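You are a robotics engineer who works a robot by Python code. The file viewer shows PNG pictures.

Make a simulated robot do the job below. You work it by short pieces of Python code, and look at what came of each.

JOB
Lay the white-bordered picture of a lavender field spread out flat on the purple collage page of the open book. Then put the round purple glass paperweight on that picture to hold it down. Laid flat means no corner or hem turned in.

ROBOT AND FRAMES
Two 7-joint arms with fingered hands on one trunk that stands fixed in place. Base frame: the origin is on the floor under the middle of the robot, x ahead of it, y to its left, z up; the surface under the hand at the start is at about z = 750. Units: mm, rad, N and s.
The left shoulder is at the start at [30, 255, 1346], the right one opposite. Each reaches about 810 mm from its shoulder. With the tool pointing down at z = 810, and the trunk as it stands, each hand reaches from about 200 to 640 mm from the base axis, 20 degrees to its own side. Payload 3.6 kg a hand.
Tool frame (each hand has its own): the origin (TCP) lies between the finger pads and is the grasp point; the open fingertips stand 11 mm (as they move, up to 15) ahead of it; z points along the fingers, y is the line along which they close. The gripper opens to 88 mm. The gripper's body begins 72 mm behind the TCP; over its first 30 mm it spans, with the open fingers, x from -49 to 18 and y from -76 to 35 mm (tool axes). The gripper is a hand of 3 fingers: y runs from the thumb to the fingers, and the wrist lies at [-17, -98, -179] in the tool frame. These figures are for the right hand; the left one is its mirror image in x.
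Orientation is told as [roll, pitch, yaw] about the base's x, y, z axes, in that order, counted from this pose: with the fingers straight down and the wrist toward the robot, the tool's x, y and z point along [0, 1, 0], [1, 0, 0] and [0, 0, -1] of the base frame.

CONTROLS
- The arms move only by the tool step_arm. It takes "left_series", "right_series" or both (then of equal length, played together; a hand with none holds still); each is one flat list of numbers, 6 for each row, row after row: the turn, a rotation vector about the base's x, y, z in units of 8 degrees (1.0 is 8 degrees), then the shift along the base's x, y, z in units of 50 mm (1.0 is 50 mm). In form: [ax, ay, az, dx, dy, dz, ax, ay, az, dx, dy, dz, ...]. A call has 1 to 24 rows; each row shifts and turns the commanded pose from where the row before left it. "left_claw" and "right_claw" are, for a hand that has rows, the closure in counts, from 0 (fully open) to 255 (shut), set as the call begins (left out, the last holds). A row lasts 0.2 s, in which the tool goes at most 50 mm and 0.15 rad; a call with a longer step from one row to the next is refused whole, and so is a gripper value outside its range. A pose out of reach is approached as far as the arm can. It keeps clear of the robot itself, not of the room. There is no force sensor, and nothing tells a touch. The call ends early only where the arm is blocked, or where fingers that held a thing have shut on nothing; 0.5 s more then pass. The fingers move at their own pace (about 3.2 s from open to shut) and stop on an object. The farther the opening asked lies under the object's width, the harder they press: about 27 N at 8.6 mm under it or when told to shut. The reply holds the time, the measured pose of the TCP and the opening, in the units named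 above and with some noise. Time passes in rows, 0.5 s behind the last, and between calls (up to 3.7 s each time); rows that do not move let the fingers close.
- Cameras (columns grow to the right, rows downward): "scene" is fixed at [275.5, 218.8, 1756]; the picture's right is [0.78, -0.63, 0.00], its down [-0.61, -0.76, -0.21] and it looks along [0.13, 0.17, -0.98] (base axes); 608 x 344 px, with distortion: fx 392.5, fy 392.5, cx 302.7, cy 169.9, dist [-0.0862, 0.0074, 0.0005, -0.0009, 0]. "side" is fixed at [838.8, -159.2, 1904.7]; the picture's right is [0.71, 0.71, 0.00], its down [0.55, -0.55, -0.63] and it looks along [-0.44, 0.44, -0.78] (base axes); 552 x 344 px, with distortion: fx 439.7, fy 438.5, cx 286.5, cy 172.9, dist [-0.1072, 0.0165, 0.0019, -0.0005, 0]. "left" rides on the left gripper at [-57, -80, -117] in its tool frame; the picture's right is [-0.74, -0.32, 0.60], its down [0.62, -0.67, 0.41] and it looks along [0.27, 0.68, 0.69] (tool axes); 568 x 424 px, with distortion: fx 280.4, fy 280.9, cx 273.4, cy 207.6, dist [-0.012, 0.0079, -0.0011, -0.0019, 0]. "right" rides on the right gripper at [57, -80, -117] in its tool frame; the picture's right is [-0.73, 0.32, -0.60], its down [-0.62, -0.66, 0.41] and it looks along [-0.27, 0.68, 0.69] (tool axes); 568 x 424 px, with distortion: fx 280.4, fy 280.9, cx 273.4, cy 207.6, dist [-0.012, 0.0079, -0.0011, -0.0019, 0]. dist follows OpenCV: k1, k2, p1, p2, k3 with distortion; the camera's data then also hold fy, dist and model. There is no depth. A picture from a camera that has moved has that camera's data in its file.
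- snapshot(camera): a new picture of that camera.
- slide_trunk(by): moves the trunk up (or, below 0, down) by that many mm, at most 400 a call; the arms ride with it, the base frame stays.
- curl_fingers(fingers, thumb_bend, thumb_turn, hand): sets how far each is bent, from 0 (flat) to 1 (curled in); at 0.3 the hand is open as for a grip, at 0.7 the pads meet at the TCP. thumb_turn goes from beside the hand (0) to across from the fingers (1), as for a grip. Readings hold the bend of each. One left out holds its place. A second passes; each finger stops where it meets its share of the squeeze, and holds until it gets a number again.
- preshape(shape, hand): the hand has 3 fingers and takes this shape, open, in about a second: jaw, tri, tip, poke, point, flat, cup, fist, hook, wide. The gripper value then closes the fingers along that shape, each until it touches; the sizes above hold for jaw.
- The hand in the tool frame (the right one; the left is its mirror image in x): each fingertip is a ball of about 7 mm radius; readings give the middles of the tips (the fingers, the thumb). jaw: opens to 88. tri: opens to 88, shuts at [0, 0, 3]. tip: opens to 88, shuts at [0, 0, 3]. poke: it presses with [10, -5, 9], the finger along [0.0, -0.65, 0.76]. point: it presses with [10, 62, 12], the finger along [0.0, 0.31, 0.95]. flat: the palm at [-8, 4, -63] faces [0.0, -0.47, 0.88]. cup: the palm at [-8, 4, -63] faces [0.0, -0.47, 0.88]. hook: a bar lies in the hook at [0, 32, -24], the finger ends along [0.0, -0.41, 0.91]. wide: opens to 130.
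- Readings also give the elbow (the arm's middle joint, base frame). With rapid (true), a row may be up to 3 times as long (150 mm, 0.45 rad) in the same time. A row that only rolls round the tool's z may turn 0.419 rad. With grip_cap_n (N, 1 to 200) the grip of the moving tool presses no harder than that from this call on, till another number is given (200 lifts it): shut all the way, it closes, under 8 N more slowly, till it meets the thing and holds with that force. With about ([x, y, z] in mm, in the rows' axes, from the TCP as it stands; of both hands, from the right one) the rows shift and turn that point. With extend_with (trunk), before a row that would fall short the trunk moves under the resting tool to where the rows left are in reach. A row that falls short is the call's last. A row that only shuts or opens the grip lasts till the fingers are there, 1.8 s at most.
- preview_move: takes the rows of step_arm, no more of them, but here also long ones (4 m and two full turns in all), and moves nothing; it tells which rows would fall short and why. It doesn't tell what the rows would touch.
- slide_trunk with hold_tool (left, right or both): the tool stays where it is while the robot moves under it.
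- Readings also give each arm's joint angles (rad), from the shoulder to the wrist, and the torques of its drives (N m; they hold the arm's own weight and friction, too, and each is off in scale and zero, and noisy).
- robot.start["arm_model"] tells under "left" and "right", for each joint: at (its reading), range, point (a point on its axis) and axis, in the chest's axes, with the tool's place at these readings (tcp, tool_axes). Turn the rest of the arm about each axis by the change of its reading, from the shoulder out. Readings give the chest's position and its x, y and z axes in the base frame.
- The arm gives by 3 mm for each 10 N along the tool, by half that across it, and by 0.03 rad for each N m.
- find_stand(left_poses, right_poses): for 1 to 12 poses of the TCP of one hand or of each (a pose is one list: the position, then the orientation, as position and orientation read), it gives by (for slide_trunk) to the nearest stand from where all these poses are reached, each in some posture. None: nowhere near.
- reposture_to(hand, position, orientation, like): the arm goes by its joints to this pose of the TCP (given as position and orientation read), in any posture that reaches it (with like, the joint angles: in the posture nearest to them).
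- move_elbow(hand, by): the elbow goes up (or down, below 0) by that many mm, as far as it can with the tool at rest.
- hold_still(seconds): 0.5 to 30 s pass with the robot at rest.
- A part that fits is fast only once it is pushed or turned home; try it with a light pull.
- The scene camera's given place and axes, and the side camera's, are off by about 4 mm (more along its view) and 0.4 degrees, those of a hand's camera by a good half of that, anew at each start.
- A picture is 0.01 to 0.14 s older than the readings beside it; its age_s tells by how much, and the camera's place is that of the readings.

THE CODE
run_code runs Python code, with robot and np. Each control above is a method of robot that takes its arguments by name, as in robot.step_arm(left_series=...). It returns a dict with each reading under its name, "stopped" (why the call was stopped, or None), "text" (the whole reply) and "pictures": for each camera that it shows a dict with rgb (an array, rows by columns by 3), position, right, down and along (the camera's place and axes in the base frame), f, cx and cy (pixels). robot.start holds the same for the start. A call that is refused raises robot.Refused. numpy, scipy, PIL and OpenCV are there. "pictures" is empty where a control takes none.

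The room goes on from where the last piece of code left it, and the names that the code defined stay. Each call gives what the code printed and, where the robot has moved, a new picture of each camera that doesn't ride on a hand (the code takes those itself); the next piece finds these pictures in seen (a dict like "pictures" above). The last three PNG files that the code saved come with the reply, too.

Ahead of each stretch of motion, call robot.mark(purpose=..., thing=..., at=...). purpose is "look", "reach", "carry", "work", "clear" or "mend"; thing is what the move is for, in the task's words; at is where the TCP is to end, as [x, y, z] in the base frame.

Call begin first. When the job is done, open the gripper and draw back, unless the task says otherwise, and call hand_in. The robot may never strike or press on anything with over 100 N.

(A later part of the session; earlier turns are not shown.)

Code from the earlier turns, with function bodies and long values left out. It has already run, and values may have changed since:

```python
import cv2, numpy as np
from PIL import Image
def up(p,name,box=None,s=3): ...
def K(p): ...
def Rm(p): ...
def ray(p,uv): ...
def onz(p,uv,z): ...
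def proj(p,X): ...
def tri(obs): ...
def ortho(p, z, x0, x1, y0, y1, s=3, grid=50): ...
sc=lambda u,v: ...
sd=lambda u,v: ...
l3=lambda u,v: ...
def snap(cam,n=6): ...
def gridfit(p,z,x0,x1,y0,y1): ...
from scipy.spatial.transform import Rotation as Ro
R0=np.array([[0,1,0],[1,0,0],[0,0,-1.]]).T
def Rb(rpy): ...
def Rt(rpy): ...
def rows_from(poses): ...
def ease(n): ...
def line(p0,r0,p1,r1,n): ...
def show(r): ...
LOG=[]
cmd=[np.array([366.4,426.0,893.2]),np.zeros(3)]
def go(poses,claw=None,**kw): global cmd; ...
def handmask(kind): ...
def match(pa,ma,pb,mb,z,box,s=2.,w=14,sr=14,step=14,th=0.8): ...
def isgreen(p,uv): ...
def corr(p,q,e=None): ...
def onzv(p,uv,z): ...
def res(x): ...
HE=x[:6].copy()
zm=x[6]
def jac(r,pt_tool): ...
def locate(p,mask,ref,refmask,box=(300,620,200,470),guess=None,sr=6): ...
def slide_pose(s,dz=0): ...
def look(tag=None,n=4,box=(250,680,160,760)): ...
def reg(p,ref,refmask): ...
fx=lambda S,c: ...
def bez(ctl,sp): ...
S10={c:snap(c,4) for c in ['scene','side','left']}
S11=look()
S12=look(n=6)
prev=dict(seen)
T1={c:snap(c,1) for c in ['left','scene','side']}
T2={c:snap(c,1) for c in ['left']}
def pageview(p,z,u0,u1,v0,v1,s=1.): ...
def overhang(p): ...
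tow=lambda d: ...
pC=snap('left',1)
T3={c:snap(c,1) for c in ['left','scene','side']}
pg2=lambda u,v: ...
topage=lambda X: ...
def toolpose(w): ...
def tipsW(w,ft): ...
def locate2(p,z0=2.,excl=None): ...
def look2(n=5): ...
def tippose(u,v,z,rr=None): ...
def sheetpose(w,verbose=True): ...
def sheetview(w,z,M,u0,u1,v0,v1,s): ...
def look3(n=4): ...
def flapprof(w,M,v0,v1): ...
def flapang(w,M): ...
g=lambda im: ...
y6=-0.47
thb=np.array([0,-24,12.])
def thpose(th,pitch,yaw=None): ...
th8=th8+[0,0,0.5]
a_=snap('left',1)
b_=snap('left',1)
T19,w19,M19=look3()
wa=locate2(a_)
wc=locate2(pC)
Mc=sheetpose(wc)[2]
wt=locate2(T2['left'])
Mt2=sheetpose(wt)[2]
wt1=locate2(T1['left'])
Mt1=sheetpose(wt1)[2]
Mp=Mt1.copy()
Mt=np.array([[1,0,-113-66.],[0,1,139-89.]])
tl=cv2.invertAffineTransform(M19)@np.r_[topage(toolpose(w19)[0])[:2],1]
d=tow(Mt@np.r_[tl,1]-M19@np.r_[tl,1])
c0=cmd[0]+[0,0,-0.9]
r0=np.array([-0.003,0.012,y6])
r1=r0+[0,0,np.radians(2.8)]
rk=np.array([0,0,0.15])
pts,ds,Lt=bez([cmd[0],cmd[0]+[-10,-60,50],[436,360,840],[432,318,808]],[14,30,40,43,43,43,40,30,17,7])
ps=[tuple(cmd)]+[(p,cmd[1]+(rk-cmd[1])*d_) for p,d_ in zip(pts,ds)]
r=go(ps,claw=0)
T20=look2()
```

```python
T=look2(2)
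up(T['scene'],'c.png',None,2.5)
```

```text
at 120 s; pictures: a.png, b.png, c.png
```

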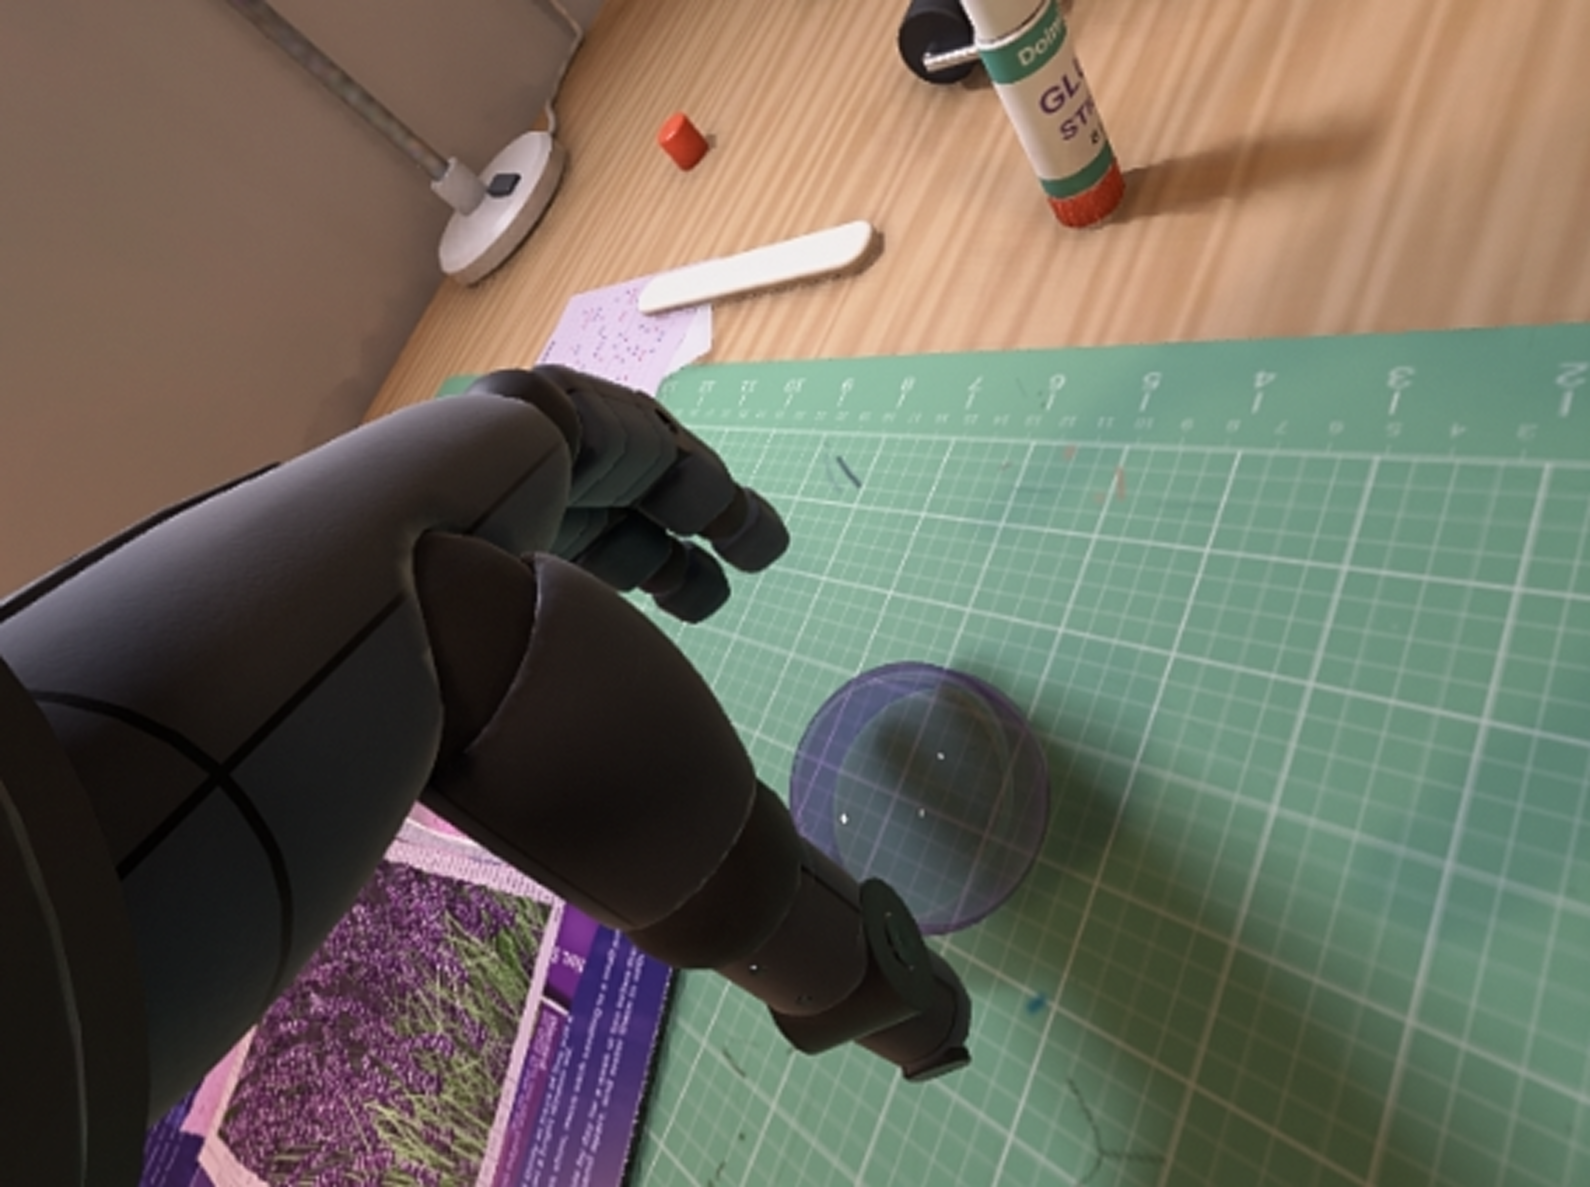

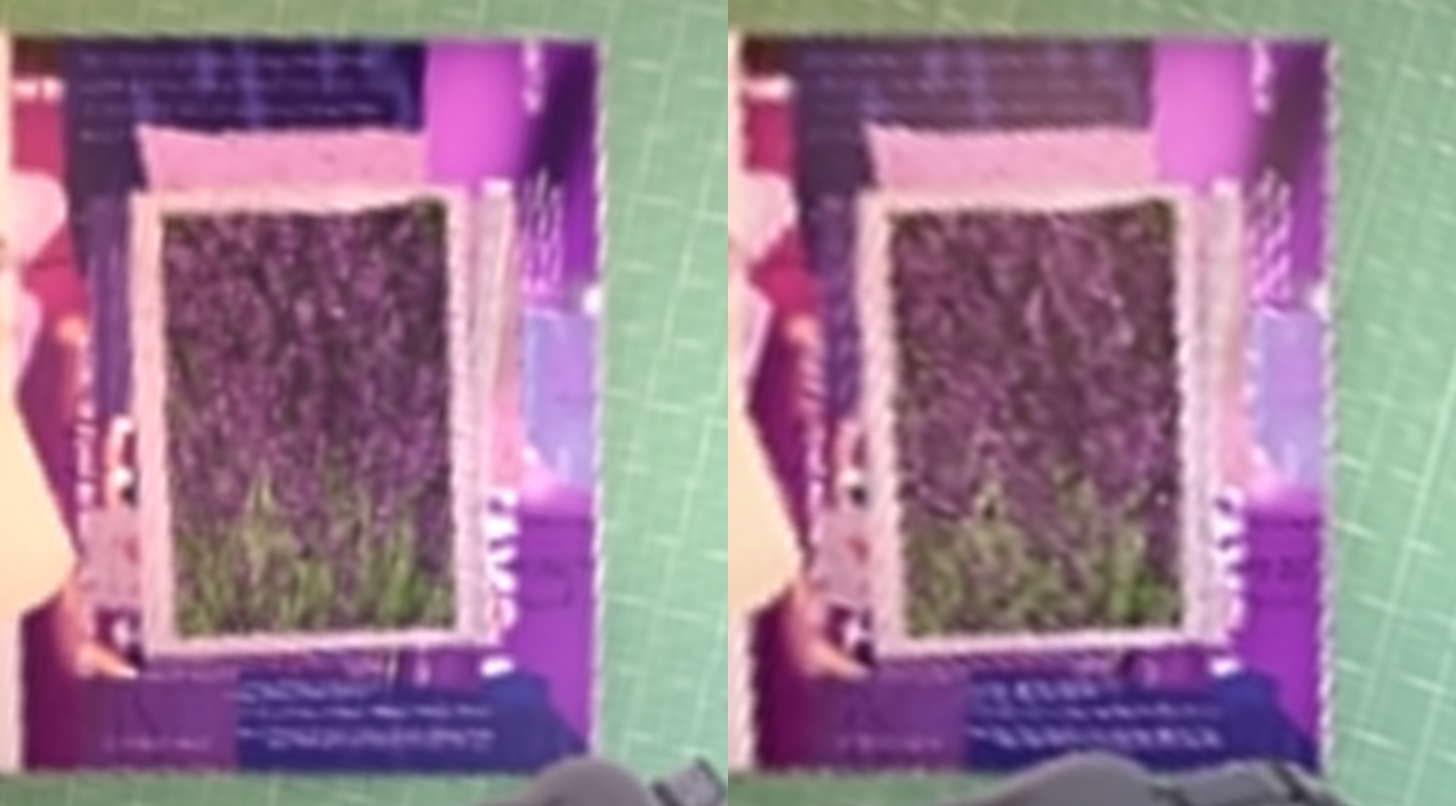

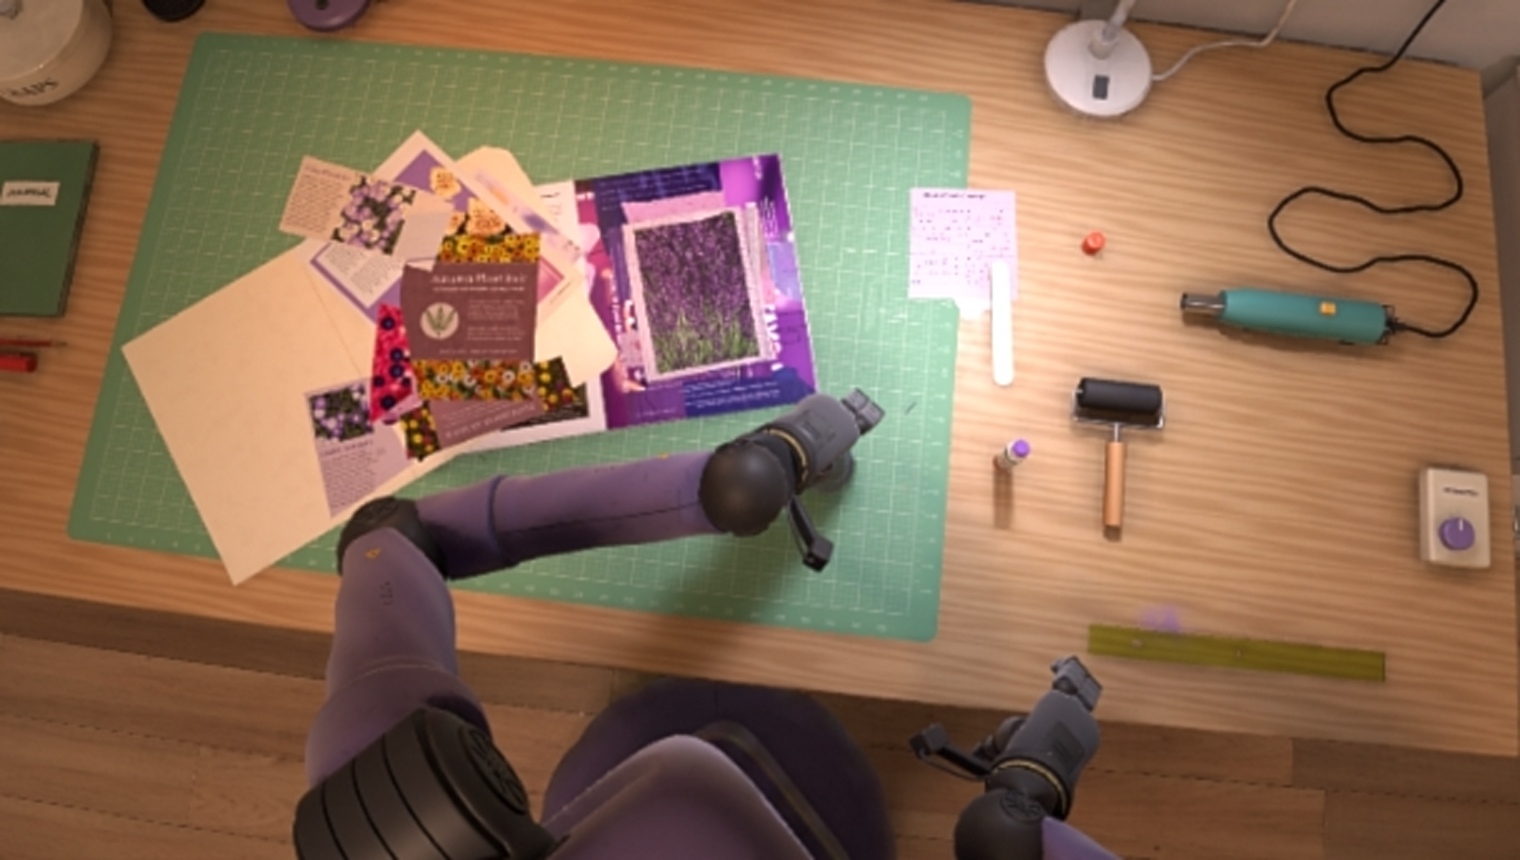

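```python
w=corr(T['left'],HE)
im=cv2.resize(T['left']['rgb'],None,fx=5,fy=5,interpolation=cv2.INTER_CUBIC).copy()
th=np.linspace(0,2*np.pi,60)
for z,c,rad in ((zm,(255,255,0),29.5),(zm+15,(255,0,0),29.5)):
    P=np.c_[431+rad*np.cos(th),317+rad*np.sin(th),np.full(60,z)]
    for q in proj(w,P): cv2.circle(im,(int((q[0]+.5)*5),int((q[1]+.5)*5)),2,c,-1)
Image.fromarray(im[1000:1900,1200:2100]).save('a.png')
print(pg2(-143,191), pg2(-111,139))
print(len(LOG)); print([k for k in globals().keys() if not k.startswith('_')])
```

```text
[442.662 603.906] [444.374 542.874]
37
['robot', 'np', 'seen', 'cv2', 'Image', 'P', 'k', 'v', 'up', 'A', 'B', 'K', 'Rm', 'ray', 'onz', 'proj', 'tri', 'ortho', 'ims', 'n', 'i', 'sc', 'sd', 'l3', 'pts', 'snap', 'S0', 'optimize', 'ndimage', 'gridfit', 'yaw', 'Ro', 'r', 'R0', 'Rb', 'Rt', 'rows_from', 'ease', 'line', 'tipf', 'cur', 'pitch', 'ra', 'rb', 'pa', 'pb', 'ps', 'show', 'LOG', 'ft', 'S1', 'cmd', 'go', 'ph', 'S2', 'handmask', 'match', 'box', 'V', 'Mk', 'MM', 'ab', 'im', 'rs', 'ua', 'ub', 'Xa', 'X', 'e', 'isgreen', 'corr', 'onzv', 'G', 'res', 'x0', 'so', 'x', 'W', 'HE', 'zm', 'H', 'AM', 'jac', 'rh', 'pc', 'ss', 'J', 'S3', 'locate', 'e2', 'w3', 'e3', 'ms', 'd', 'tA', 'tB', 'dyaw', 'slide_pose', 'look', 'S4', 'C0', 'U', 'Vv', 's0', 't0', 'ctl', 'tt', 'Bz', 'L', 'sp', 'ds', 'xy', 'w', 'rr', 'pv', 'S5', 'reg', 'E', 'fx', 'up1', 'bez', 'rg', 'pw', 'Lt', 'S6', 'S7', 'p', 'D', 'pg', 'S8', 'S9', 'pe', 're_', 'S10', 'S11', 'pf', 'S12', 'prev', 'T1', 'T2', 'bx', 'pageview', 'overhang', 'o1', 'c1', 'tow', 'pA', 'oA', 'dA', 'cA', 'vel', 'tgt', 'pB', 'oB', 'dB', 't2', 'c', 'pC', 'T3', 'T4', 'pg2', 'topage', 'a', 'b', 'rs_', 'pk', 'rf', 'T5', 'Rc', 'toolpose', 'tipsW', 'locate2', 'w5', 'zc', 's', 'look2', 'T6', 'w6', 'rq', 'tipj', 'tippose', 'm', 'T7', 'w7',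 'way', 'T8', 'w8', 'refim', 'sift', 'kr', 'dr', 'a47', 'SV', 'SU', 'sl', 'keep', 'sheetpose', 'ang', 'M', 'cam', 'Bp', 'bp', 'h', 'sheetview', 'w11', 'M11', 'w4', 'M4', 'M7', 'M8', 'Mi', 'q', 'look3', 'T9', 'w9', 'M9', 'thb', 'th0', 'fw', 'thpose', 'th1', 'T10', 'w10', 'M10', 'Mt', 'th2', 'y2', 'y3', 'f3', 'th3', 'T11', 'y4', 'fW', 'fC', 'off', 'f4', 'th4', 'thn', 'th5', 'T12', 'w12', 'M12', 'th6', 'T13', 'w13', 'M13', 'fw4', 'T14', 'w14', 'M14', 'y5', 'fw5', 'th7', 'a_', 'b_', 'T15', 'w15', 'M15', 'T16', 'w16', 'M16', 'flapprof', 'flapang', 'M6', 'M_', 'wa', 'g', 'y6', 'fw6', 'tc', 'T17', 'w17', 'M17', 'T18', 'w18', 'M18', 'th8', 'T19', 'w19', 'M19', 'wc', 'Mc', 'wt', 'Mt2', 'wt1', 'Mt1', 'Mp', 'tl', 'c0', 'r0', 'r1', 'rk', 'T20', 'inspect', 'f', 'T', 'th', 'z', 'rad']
at 120 s; pictures: a.png
```

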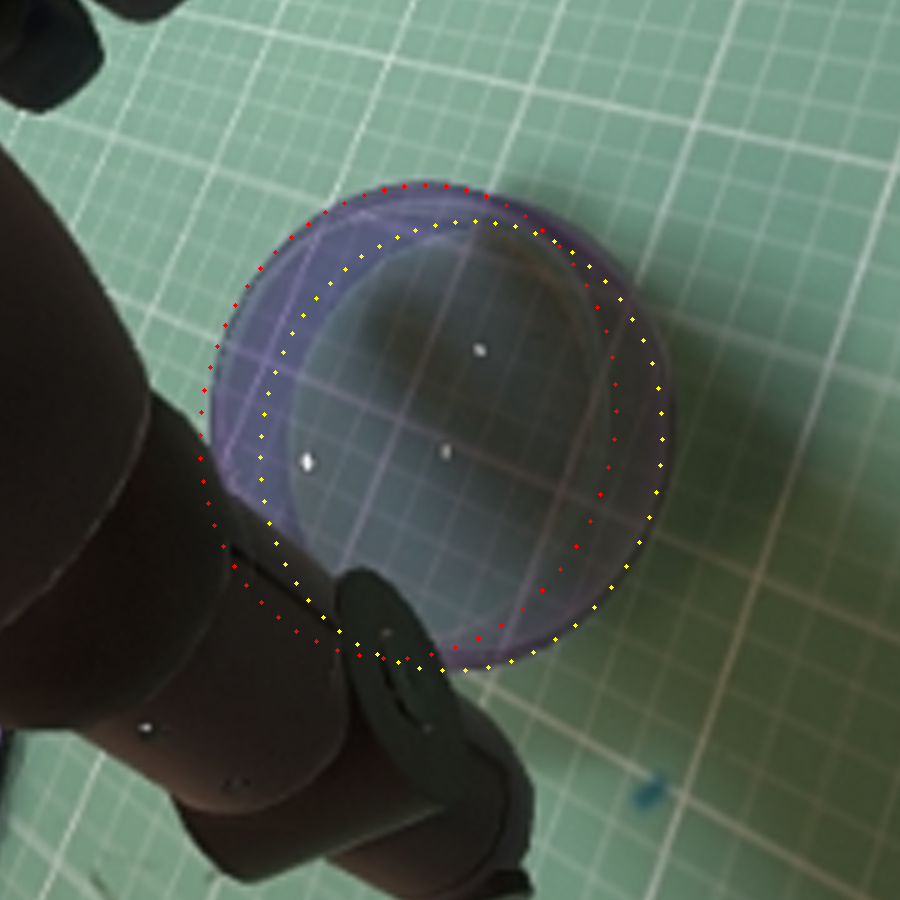

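```python
for i,l in enumerate(LOG[:22]):
    print(i,round(l.get('time',0),1) if 'time' in l else [k for k in l.keys()][:3],np.round(l['left_position'],1),np.round(l['left_orientation'],3),l.get('left_opening'))
print(LOG[0].keys())
A=np.vstack([np.hstack([S10['left']['rgb'],S11['left']['rgb']]),np.hstack([T1['left']['rgb'] if 'left' in T1 else S12['left']['rgb'],T3['left']['rgb']])])
up(A,'a.png',None,1.6)
```

```text
0 ['stopped', 'text', 'time_s'] [365.8 426.  894. ] [-0.002  0.001  0.001] None
1 ['stopped', 'text', 'time_s'] [367.  426.3 892.8] [-0.002  0.001  0.003] None
2 ['stopped', 'text', 'time_s'] [392.5 334.4 791.7] [-0.003  0.122  0.72 ] None
3 ['stopped', 'text', 'time_s'] [388.9 330.2 754.5] [-0.003  0.121  0.719] None
4 ['stopped', 'text', 'time_s'] [390.3 370.4 753.9] [0.002 0.115 0.758] None
5 ['stopped', 'text', 'time_s'] [397.8 553.  754.6] [-0.004  0.111  0.936] None
6 ['stopped', 'text', 'time_s'] [264.9 306.7 824.8] [0.005 0.001 0.453] None
7 ['stopped', 'text', 'time_s'] [353.3 304.3 768. ] [0.005 0.003 0.453] None
8 ['stopped', 'text', 'time_s'] [353.1 304.2 768.3] [0.005 0.003 0.453] None
9 ['stopped', 'text', 'time_s'] [356.7 314.  795.1] [0.005 0.003 0.453] None
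10 ['stopped', 'text', 'time_s'] [453.9 541.2 771.5] [ 0.001 -0.001  0.615] None
11 ['stopped', 'text', 'time_s'] [453.2 541.4 769.1] [ 0.    -0.001  0.617] None
12 ['stopped', 'text', 'time_s'] [342.7 450.4 900.9] [ 0.    -0.002  0.617] None
13 ['stopped', 'text', 'time_s'] [524.4 502.  768.6] [ 0.001 -0.001  0.617] None
14 ['stopped', 'text', 'time_s'] [525.8 502.6 769. ] [0.    0.001 0.618] None
15 ['stopped', 'text', 'time_s'] [525.5 502.  791.8] [0.    0.001 0.618] None
16 ['stopped', 'text', 'time_s'] [429.5 316.4 765.9] [0.    0.003 0.155] None
17 ['stopped', 'text', 'time_s'] [431.  316.9 764.4] [0.    0.003 0.155] None
18 ['stopped', 'text', 'time_s'] [509.3 503.  773.2] [ 0.001 -0.003 -0.42 ] None
19 ['stopped', 'text', 'time_s'] [433.6 546.2 768.2] [ 0.004  0.    -0.453] None
20 ['stopped', 'text', 'time_s'] [428.5 536.9 775.5] [ 0.     0.058 -0.508] None
21 ['stopped', 'text', 'time_s'] [485.3 577.7 772.2] [ 0.     0.058 -0.508] None
dict_keys(['stopped', 'text', 'time_s', 'left_position', 'left_orientation', 'left_gripper_width', 'left_shape', 'left_bend', 'left_fingertips', 'left_joint angles', 'left_joint torques', 'left_elbow', 'right_position', 'right_orientation', 'right_gripper_width', 'right_shape', 'right_bend', 'right_fingertips', 'right_joint angles', 'right_joint torques', 'right_elbow', 'trunk travel left (down, up)', 'chest position', 'chest axes', 'pictures'])
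at 120 s; pictures: a.png
```

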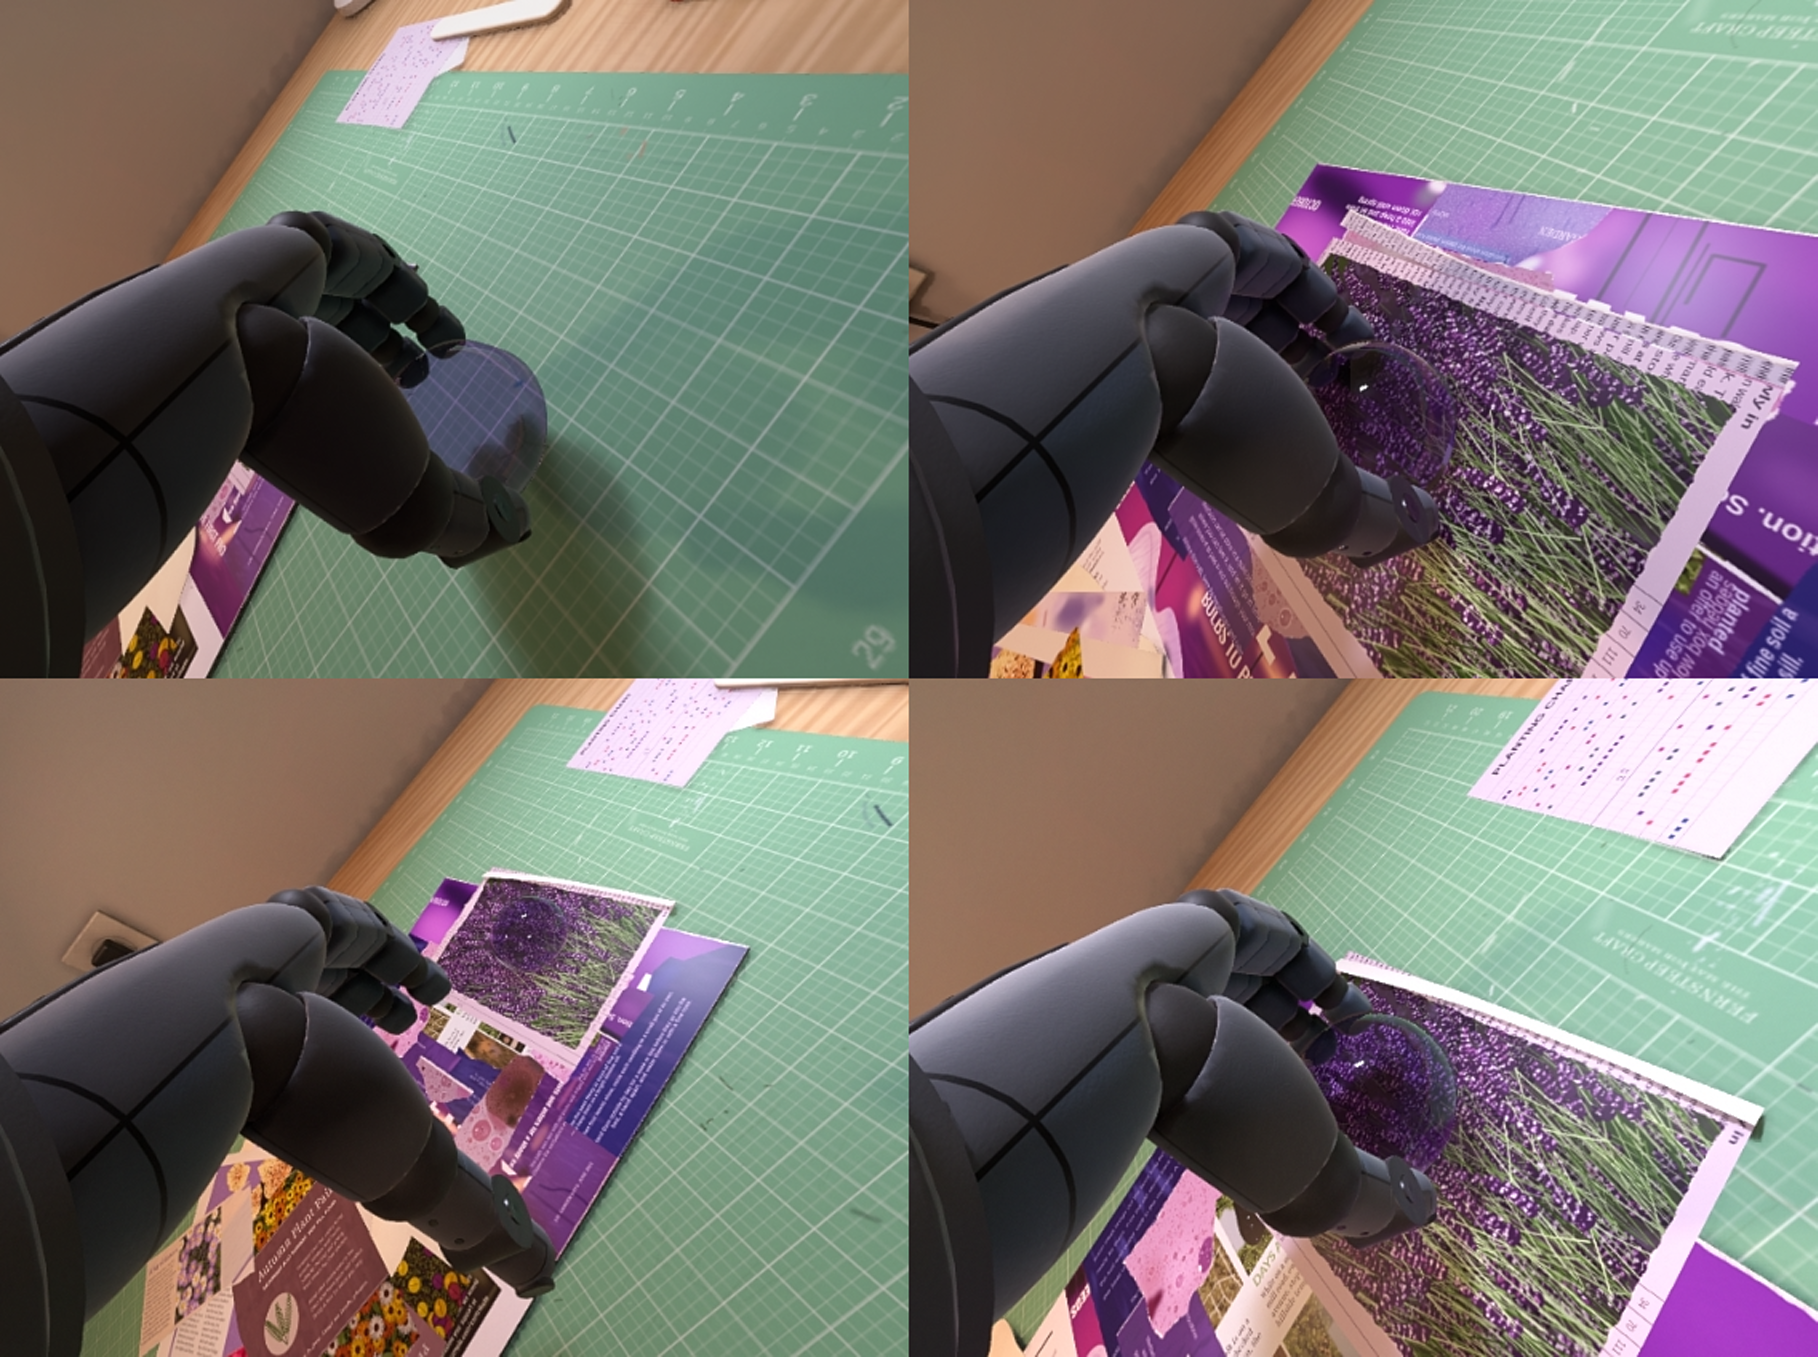

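```python
robot.mark(purpose='reach',thing='round purple glass paperweight',at=[432,316.5,765.3])
r=go([tuple(cmd)]+line(cmd[0],cmd[1],(432,316.5,765.3),rk,5)[-5:],claw=25)
r=go([tuple(cmd)]*2,claw=255)
T21=look2(2)
```

```text
None {'time_s': 121.5, 'left_position': [431.2, 315.5, 765.9], 'left_orientation': [0.002, 0.003, 0.149], 'left_gripper_width': 78.8, 'left_shape': 'jaw', 'left_bend': [0.34, 0.35, 0.98], 'left_fingertips': [[-9.9, 46.7, 4.5], [9.6, 47.0, 3.8], [0.2, -48.6, 1.1]], 'left_joint angles': [0.033, 0.679, -0.319, 2.007, 0.197, -1.157, 0.73], 'left_joint torques': [4.69, 4.77, 3.75, 4.48, -0.37, 0.34, 0.07], 'left_elbow': [69.2, 444.7, 944.9], 'chest position': [42.2, 1.6, 1197.1]}
cmd [432.  316.5 765.3] [0.   0.   0.15] err [-0.8 -1.   0.6]
tips [[478.8, 312.6, 761.2], [476.2, 332.0, 762.0], [383.1, 308.5, 764.9]]
None {'time_s': 123.3, 'left_position': [431.2, 315.6, 766.3], 'left_orientation': [0.0, 0.003, 0.149], 'left_gripper_width': 53.6, 'left_shape': 'jaw', 'left_bend': [0.45, 0.46, 0.99], 'left_fingertips': [[-10.1, 33.7, 3.2], [10.6, 33.8, 2.2], [0.3, -34.3, 3.0]], 'left_joint angles': [0.033, 0.679, -0.319, 2.009, 0.197, -1.159, 0.73], 'left_joint torques': [5.08, 5.42, 3.44, 4.14, -0.13, 0.21, 0.03], 'left_elbow': [71.2, 441.8, 944.3], 'chest position': [42.3, 1.6, 1197.1]}
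cmd [432.  316.5 765.3] [0.   0.   0.15] err [-0.8 -0.9  1. ]
tips [[466.0, 310.6, 763.0], [463.0, 331.1, 764.0], [397.2, 310.8, 763.4]]
at 123 s; pictures: scene, side, a.png, b.png
```

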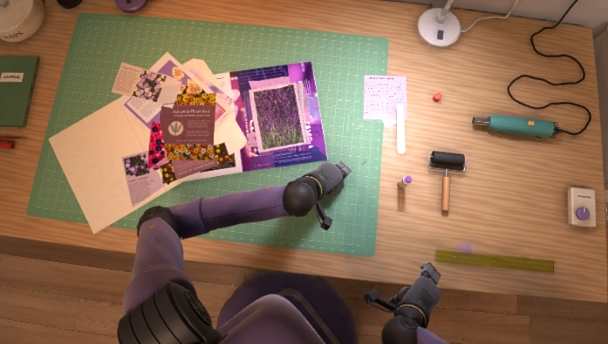

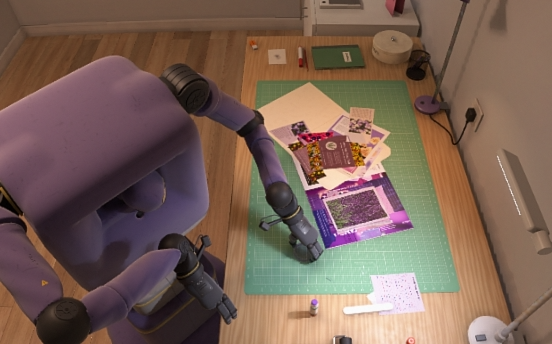

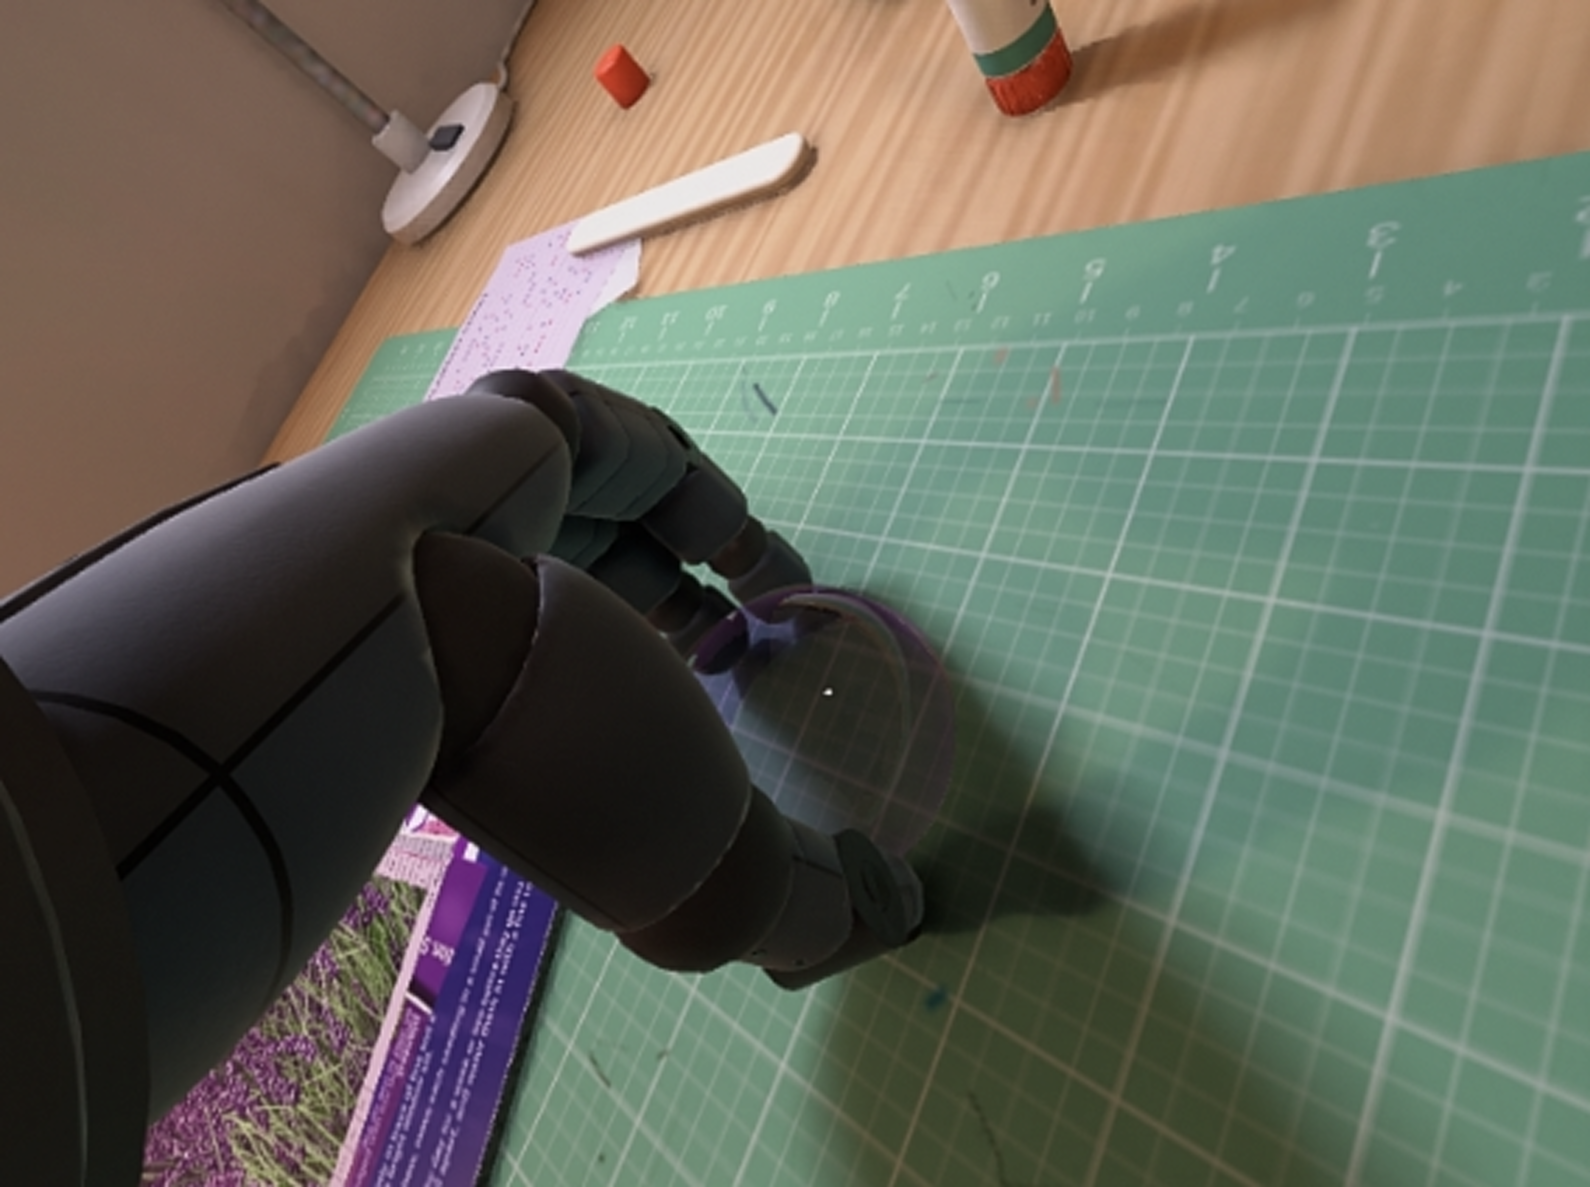

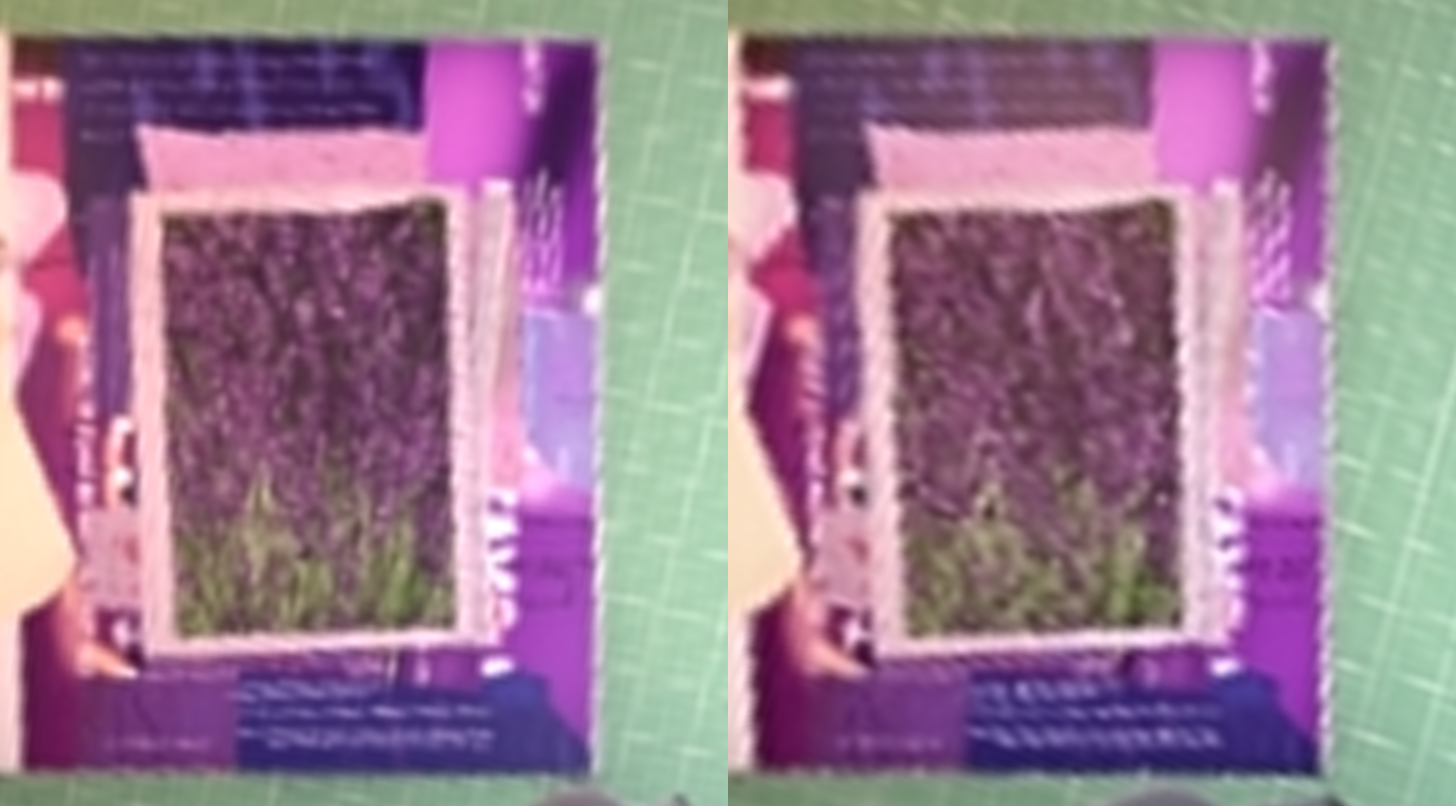

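```python
tg=np.r_[pg2(-143,190),773.0]
c0=cmd[0].copy(); r0=cmd[1].copy(); r1=np.array([0,0,0.62])
pts,ds,L=bez([c0,c0+[0,4,50],tg+[0,-15,45],tg],[6,16,30,40,44,44,44,38,28,17,8,3])
poses=[tuple(cmd)]+[(p_,r0+(r1-r0)*d_) for p_,d_ in zip(pts,ds)]
print(L,[p_.round(0).tolist() for p_ in pts])
pv=robot.preview_move(left_series=rows_from(poses)); print(pv['text'][:400])
```

```text
306.89752387556206 [[432.0, 318.0, 771.0], [432.0, 329.0, 782.0], [433.0, 356.0, 793.0], [435.0, 393.0, 800.0], [436.0, 436.0, 804.0], [438.0, 478.0, 805.0], [439.0, 520.0, 802.0], [441.0, 557.0, 797.0], [442.0, 583.0, 789.0], [442.0, 597.0, 781.0], [442.0, 602.0, 776.0], [442.0, 603.0, 773.0]]
every row is in reach
left fingertips at the last pose, as now bent (base frame): [[475.0, 614.0, 771.0], [463.0, 630.0, 771.0], [413.0, 582.0, 771.0]]
at 123 s; pictures: scene, side
```

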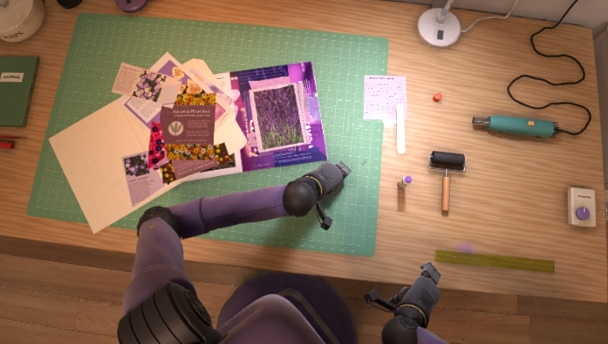

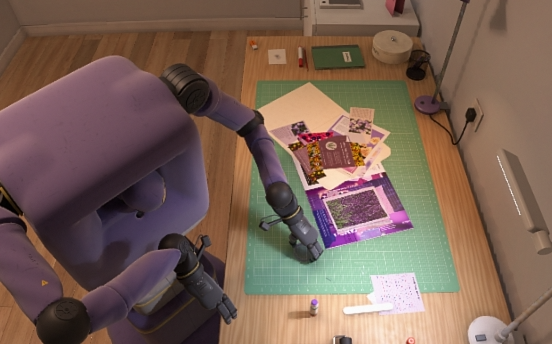

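```python
robot.mark(purpose='carry',thing='round purple glass paperweight',at=[float(tg[0]),float(tg[1]),769.8])
r=go(poses)
T22=look2(2)
w22=locate2(T22['left']); M22=sheetpose(w22)[2]; print(toolpose(w22))
```

```text
None {'time_s': 126.0, 'left_position': [440.7, 603.1, 774.1], 'left_orientation': [0.002, 0.001, 0.616], 'left_gripper_width': 53.1, 'left_shape': 'jaw', 'left_bend': [0.46, 0.46, 0.99], 'left_fingertips': [[-10.1, 33.7, 3.2], [10.6, 33.8, 2.2], [0.3, -34.3, 3.0]], 'left_joint angles': [0.0, 0.916, 0.063, 1.478, 0.546, -0.916, 0.651], 'left_joint torques': [5.96, 10.37, 5.81, 3.79, -0.29, 0.56, 0.07], 'left_elbow': [68.5, 504.2, 1005.7], 'chest position': [43.2, 1.1, 1195.6]}
cmd [442.2 603.  773. ] [0.   0.   0.62] err [-1.5  0.1  1.1]
tips [[474.0, 614.3, 770.8], [462.2, 631.3, 771.9], [412.5, 583.5, 771.1]]
33 [-0.0003 -0.0012 -0.0019  0.022  -3.0879  0.866 ] 0.2
n 1551 centre [-110.78  138.73] deg 1.2 scale 0.9967
(array([440.66774595, 599.83718582, 773.87679317]), array([[-0.57727179,  0.81653112,  0.00027732],
       [ 0.81654761,  0.57733789, -0.00088715],
       [-0.00090149, -0.00045677, -1.00002375]]))
at 126 s; pictures: scene, side, a.png, b.png
```

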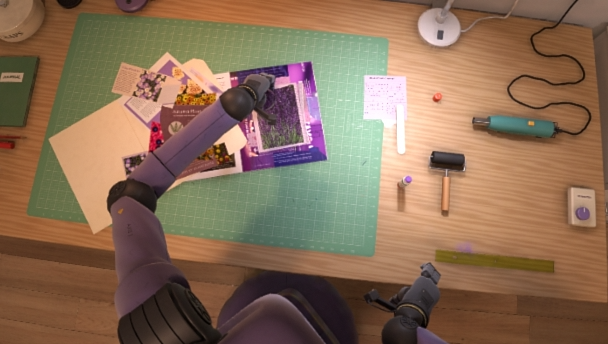

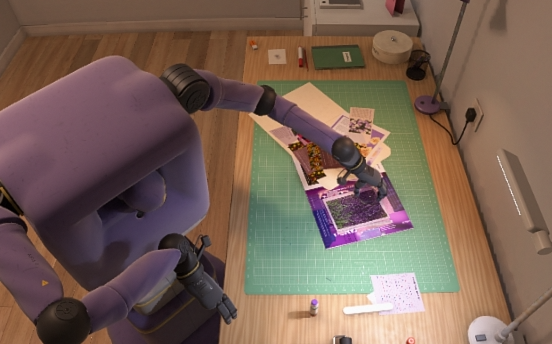

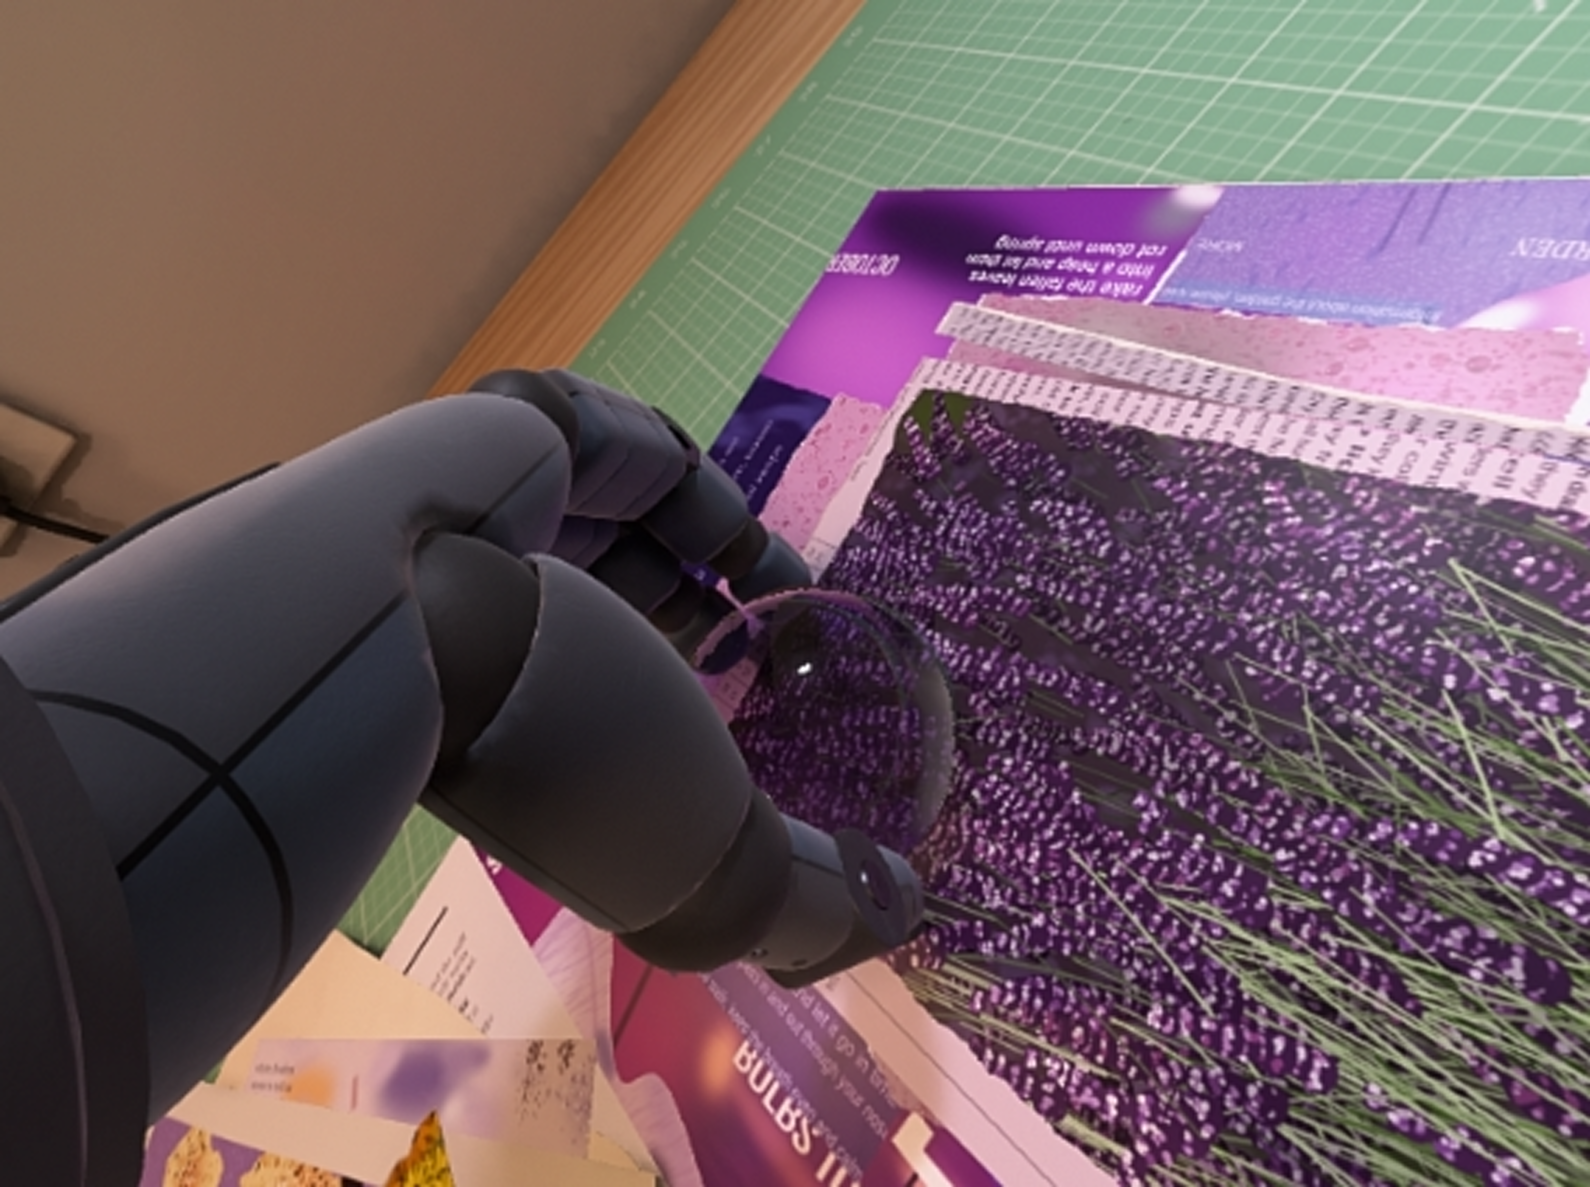

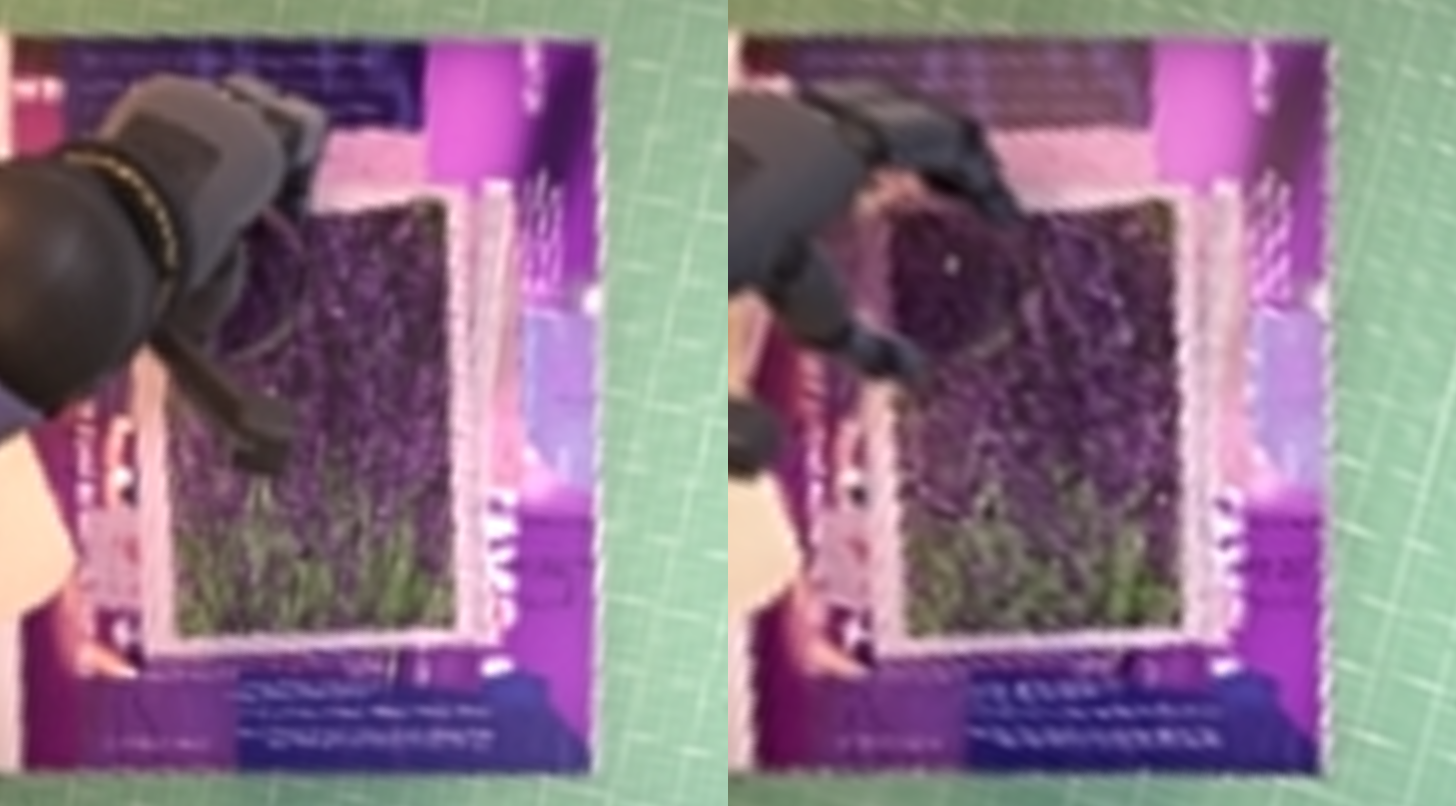

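```python
import time
def mkmon(w,M):
    Mi=cv2.invertAffineTransform(M)
    g0=cv2.cvtColor(w['rgb'],cv2.COLOR_RGB2GRAY)
    mask=np.zeros(g0.shape,np.uint8); mask[:,355:]=255; mask[:170,310:]=255
    P0=cv2.goodFeaturesToTrack(g0,900,0.005,5,mask=mask).reshape(-1,2)
    Q=np.array([topage(onz(w,p,zm+3.8))[:2] for p in P0]); S=Q@Mi[:,:2].T+Mi[:,2]
    ons=(S[:,0]>5)&(S[:,0]<118)&(S[:,1]>5)&(S[:,1]<172)
    off=(Q[:,0]>-24)|(Q[:,1]>240)
    Hh,_=cv2.findHomography(P0[ons|(off&(Q[:,0]<0))],Q[ons|(off&(Q[:,0]<0))].astype(np.float32))
    def mon(p):
        g=cv2.cvtColor(p['rgb'],cv2.COLOR_RGB2GRAY)
        P1,st,_=cv2.calcOpticalFlowPyrLK(g0,g,P0,None,winSize=(21,21),maxLevel=3);st=st.ravel()>0
        Hs,_=cv2.findHomography(P0[ons&st],P1[ons&st],cv2.RANSAC,1.0)
        # where would static page points be if they rode with the sheet
        k=off&st&(Q[:,0]<0)&(Q[:,1]<283)
        back=cv2.perspectiveTransform(P1[k][None],Hh@np.linalg.inv(Hs))[0]
        d=cv2.perspectiveTransform(P0[k][None],Hh)[0]-back
        raw=cv2.perspectiveTransform(P1[ons&st][None],Hh)[0]-cv2.perspectiveTransform(P0[ons&st][None],Hh)[0]
        return np.median(d,0),np.median(raw,0)
    print(ons.sum(),(off&(Q[:,0]<0)&(Q[:,1]<283)).sum())
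    return mon
mon=mkmon(w22,M22)
t0_=time.time(); s_=robot.snapshot(camera='left'); t1_=time.time(); print(mon(s_['pictures']['left']),t1_-t0_,time.time()-t1_, s_.keys(), s_['text'][:200])
Mi=cv2.invertAffineTransform(M22); print('TCP in sheet', Mi@np.r_[topage(toolpose(w22)[0])[:2],1])
```

```text
763 26
(array([-0.04594707, -0.02813721], dtype=float32), array([-0.00049591,  0.00088501], dtype=float32)) 0.6606230735778809 0.022780895233154297 dict_keys(['stopped', 'text', 'taken', 'pictures']) taken
TCP in sheet [ 34.99699964 137.560427  ]
at 126 s; pictures: none, as the robot has not moved
```

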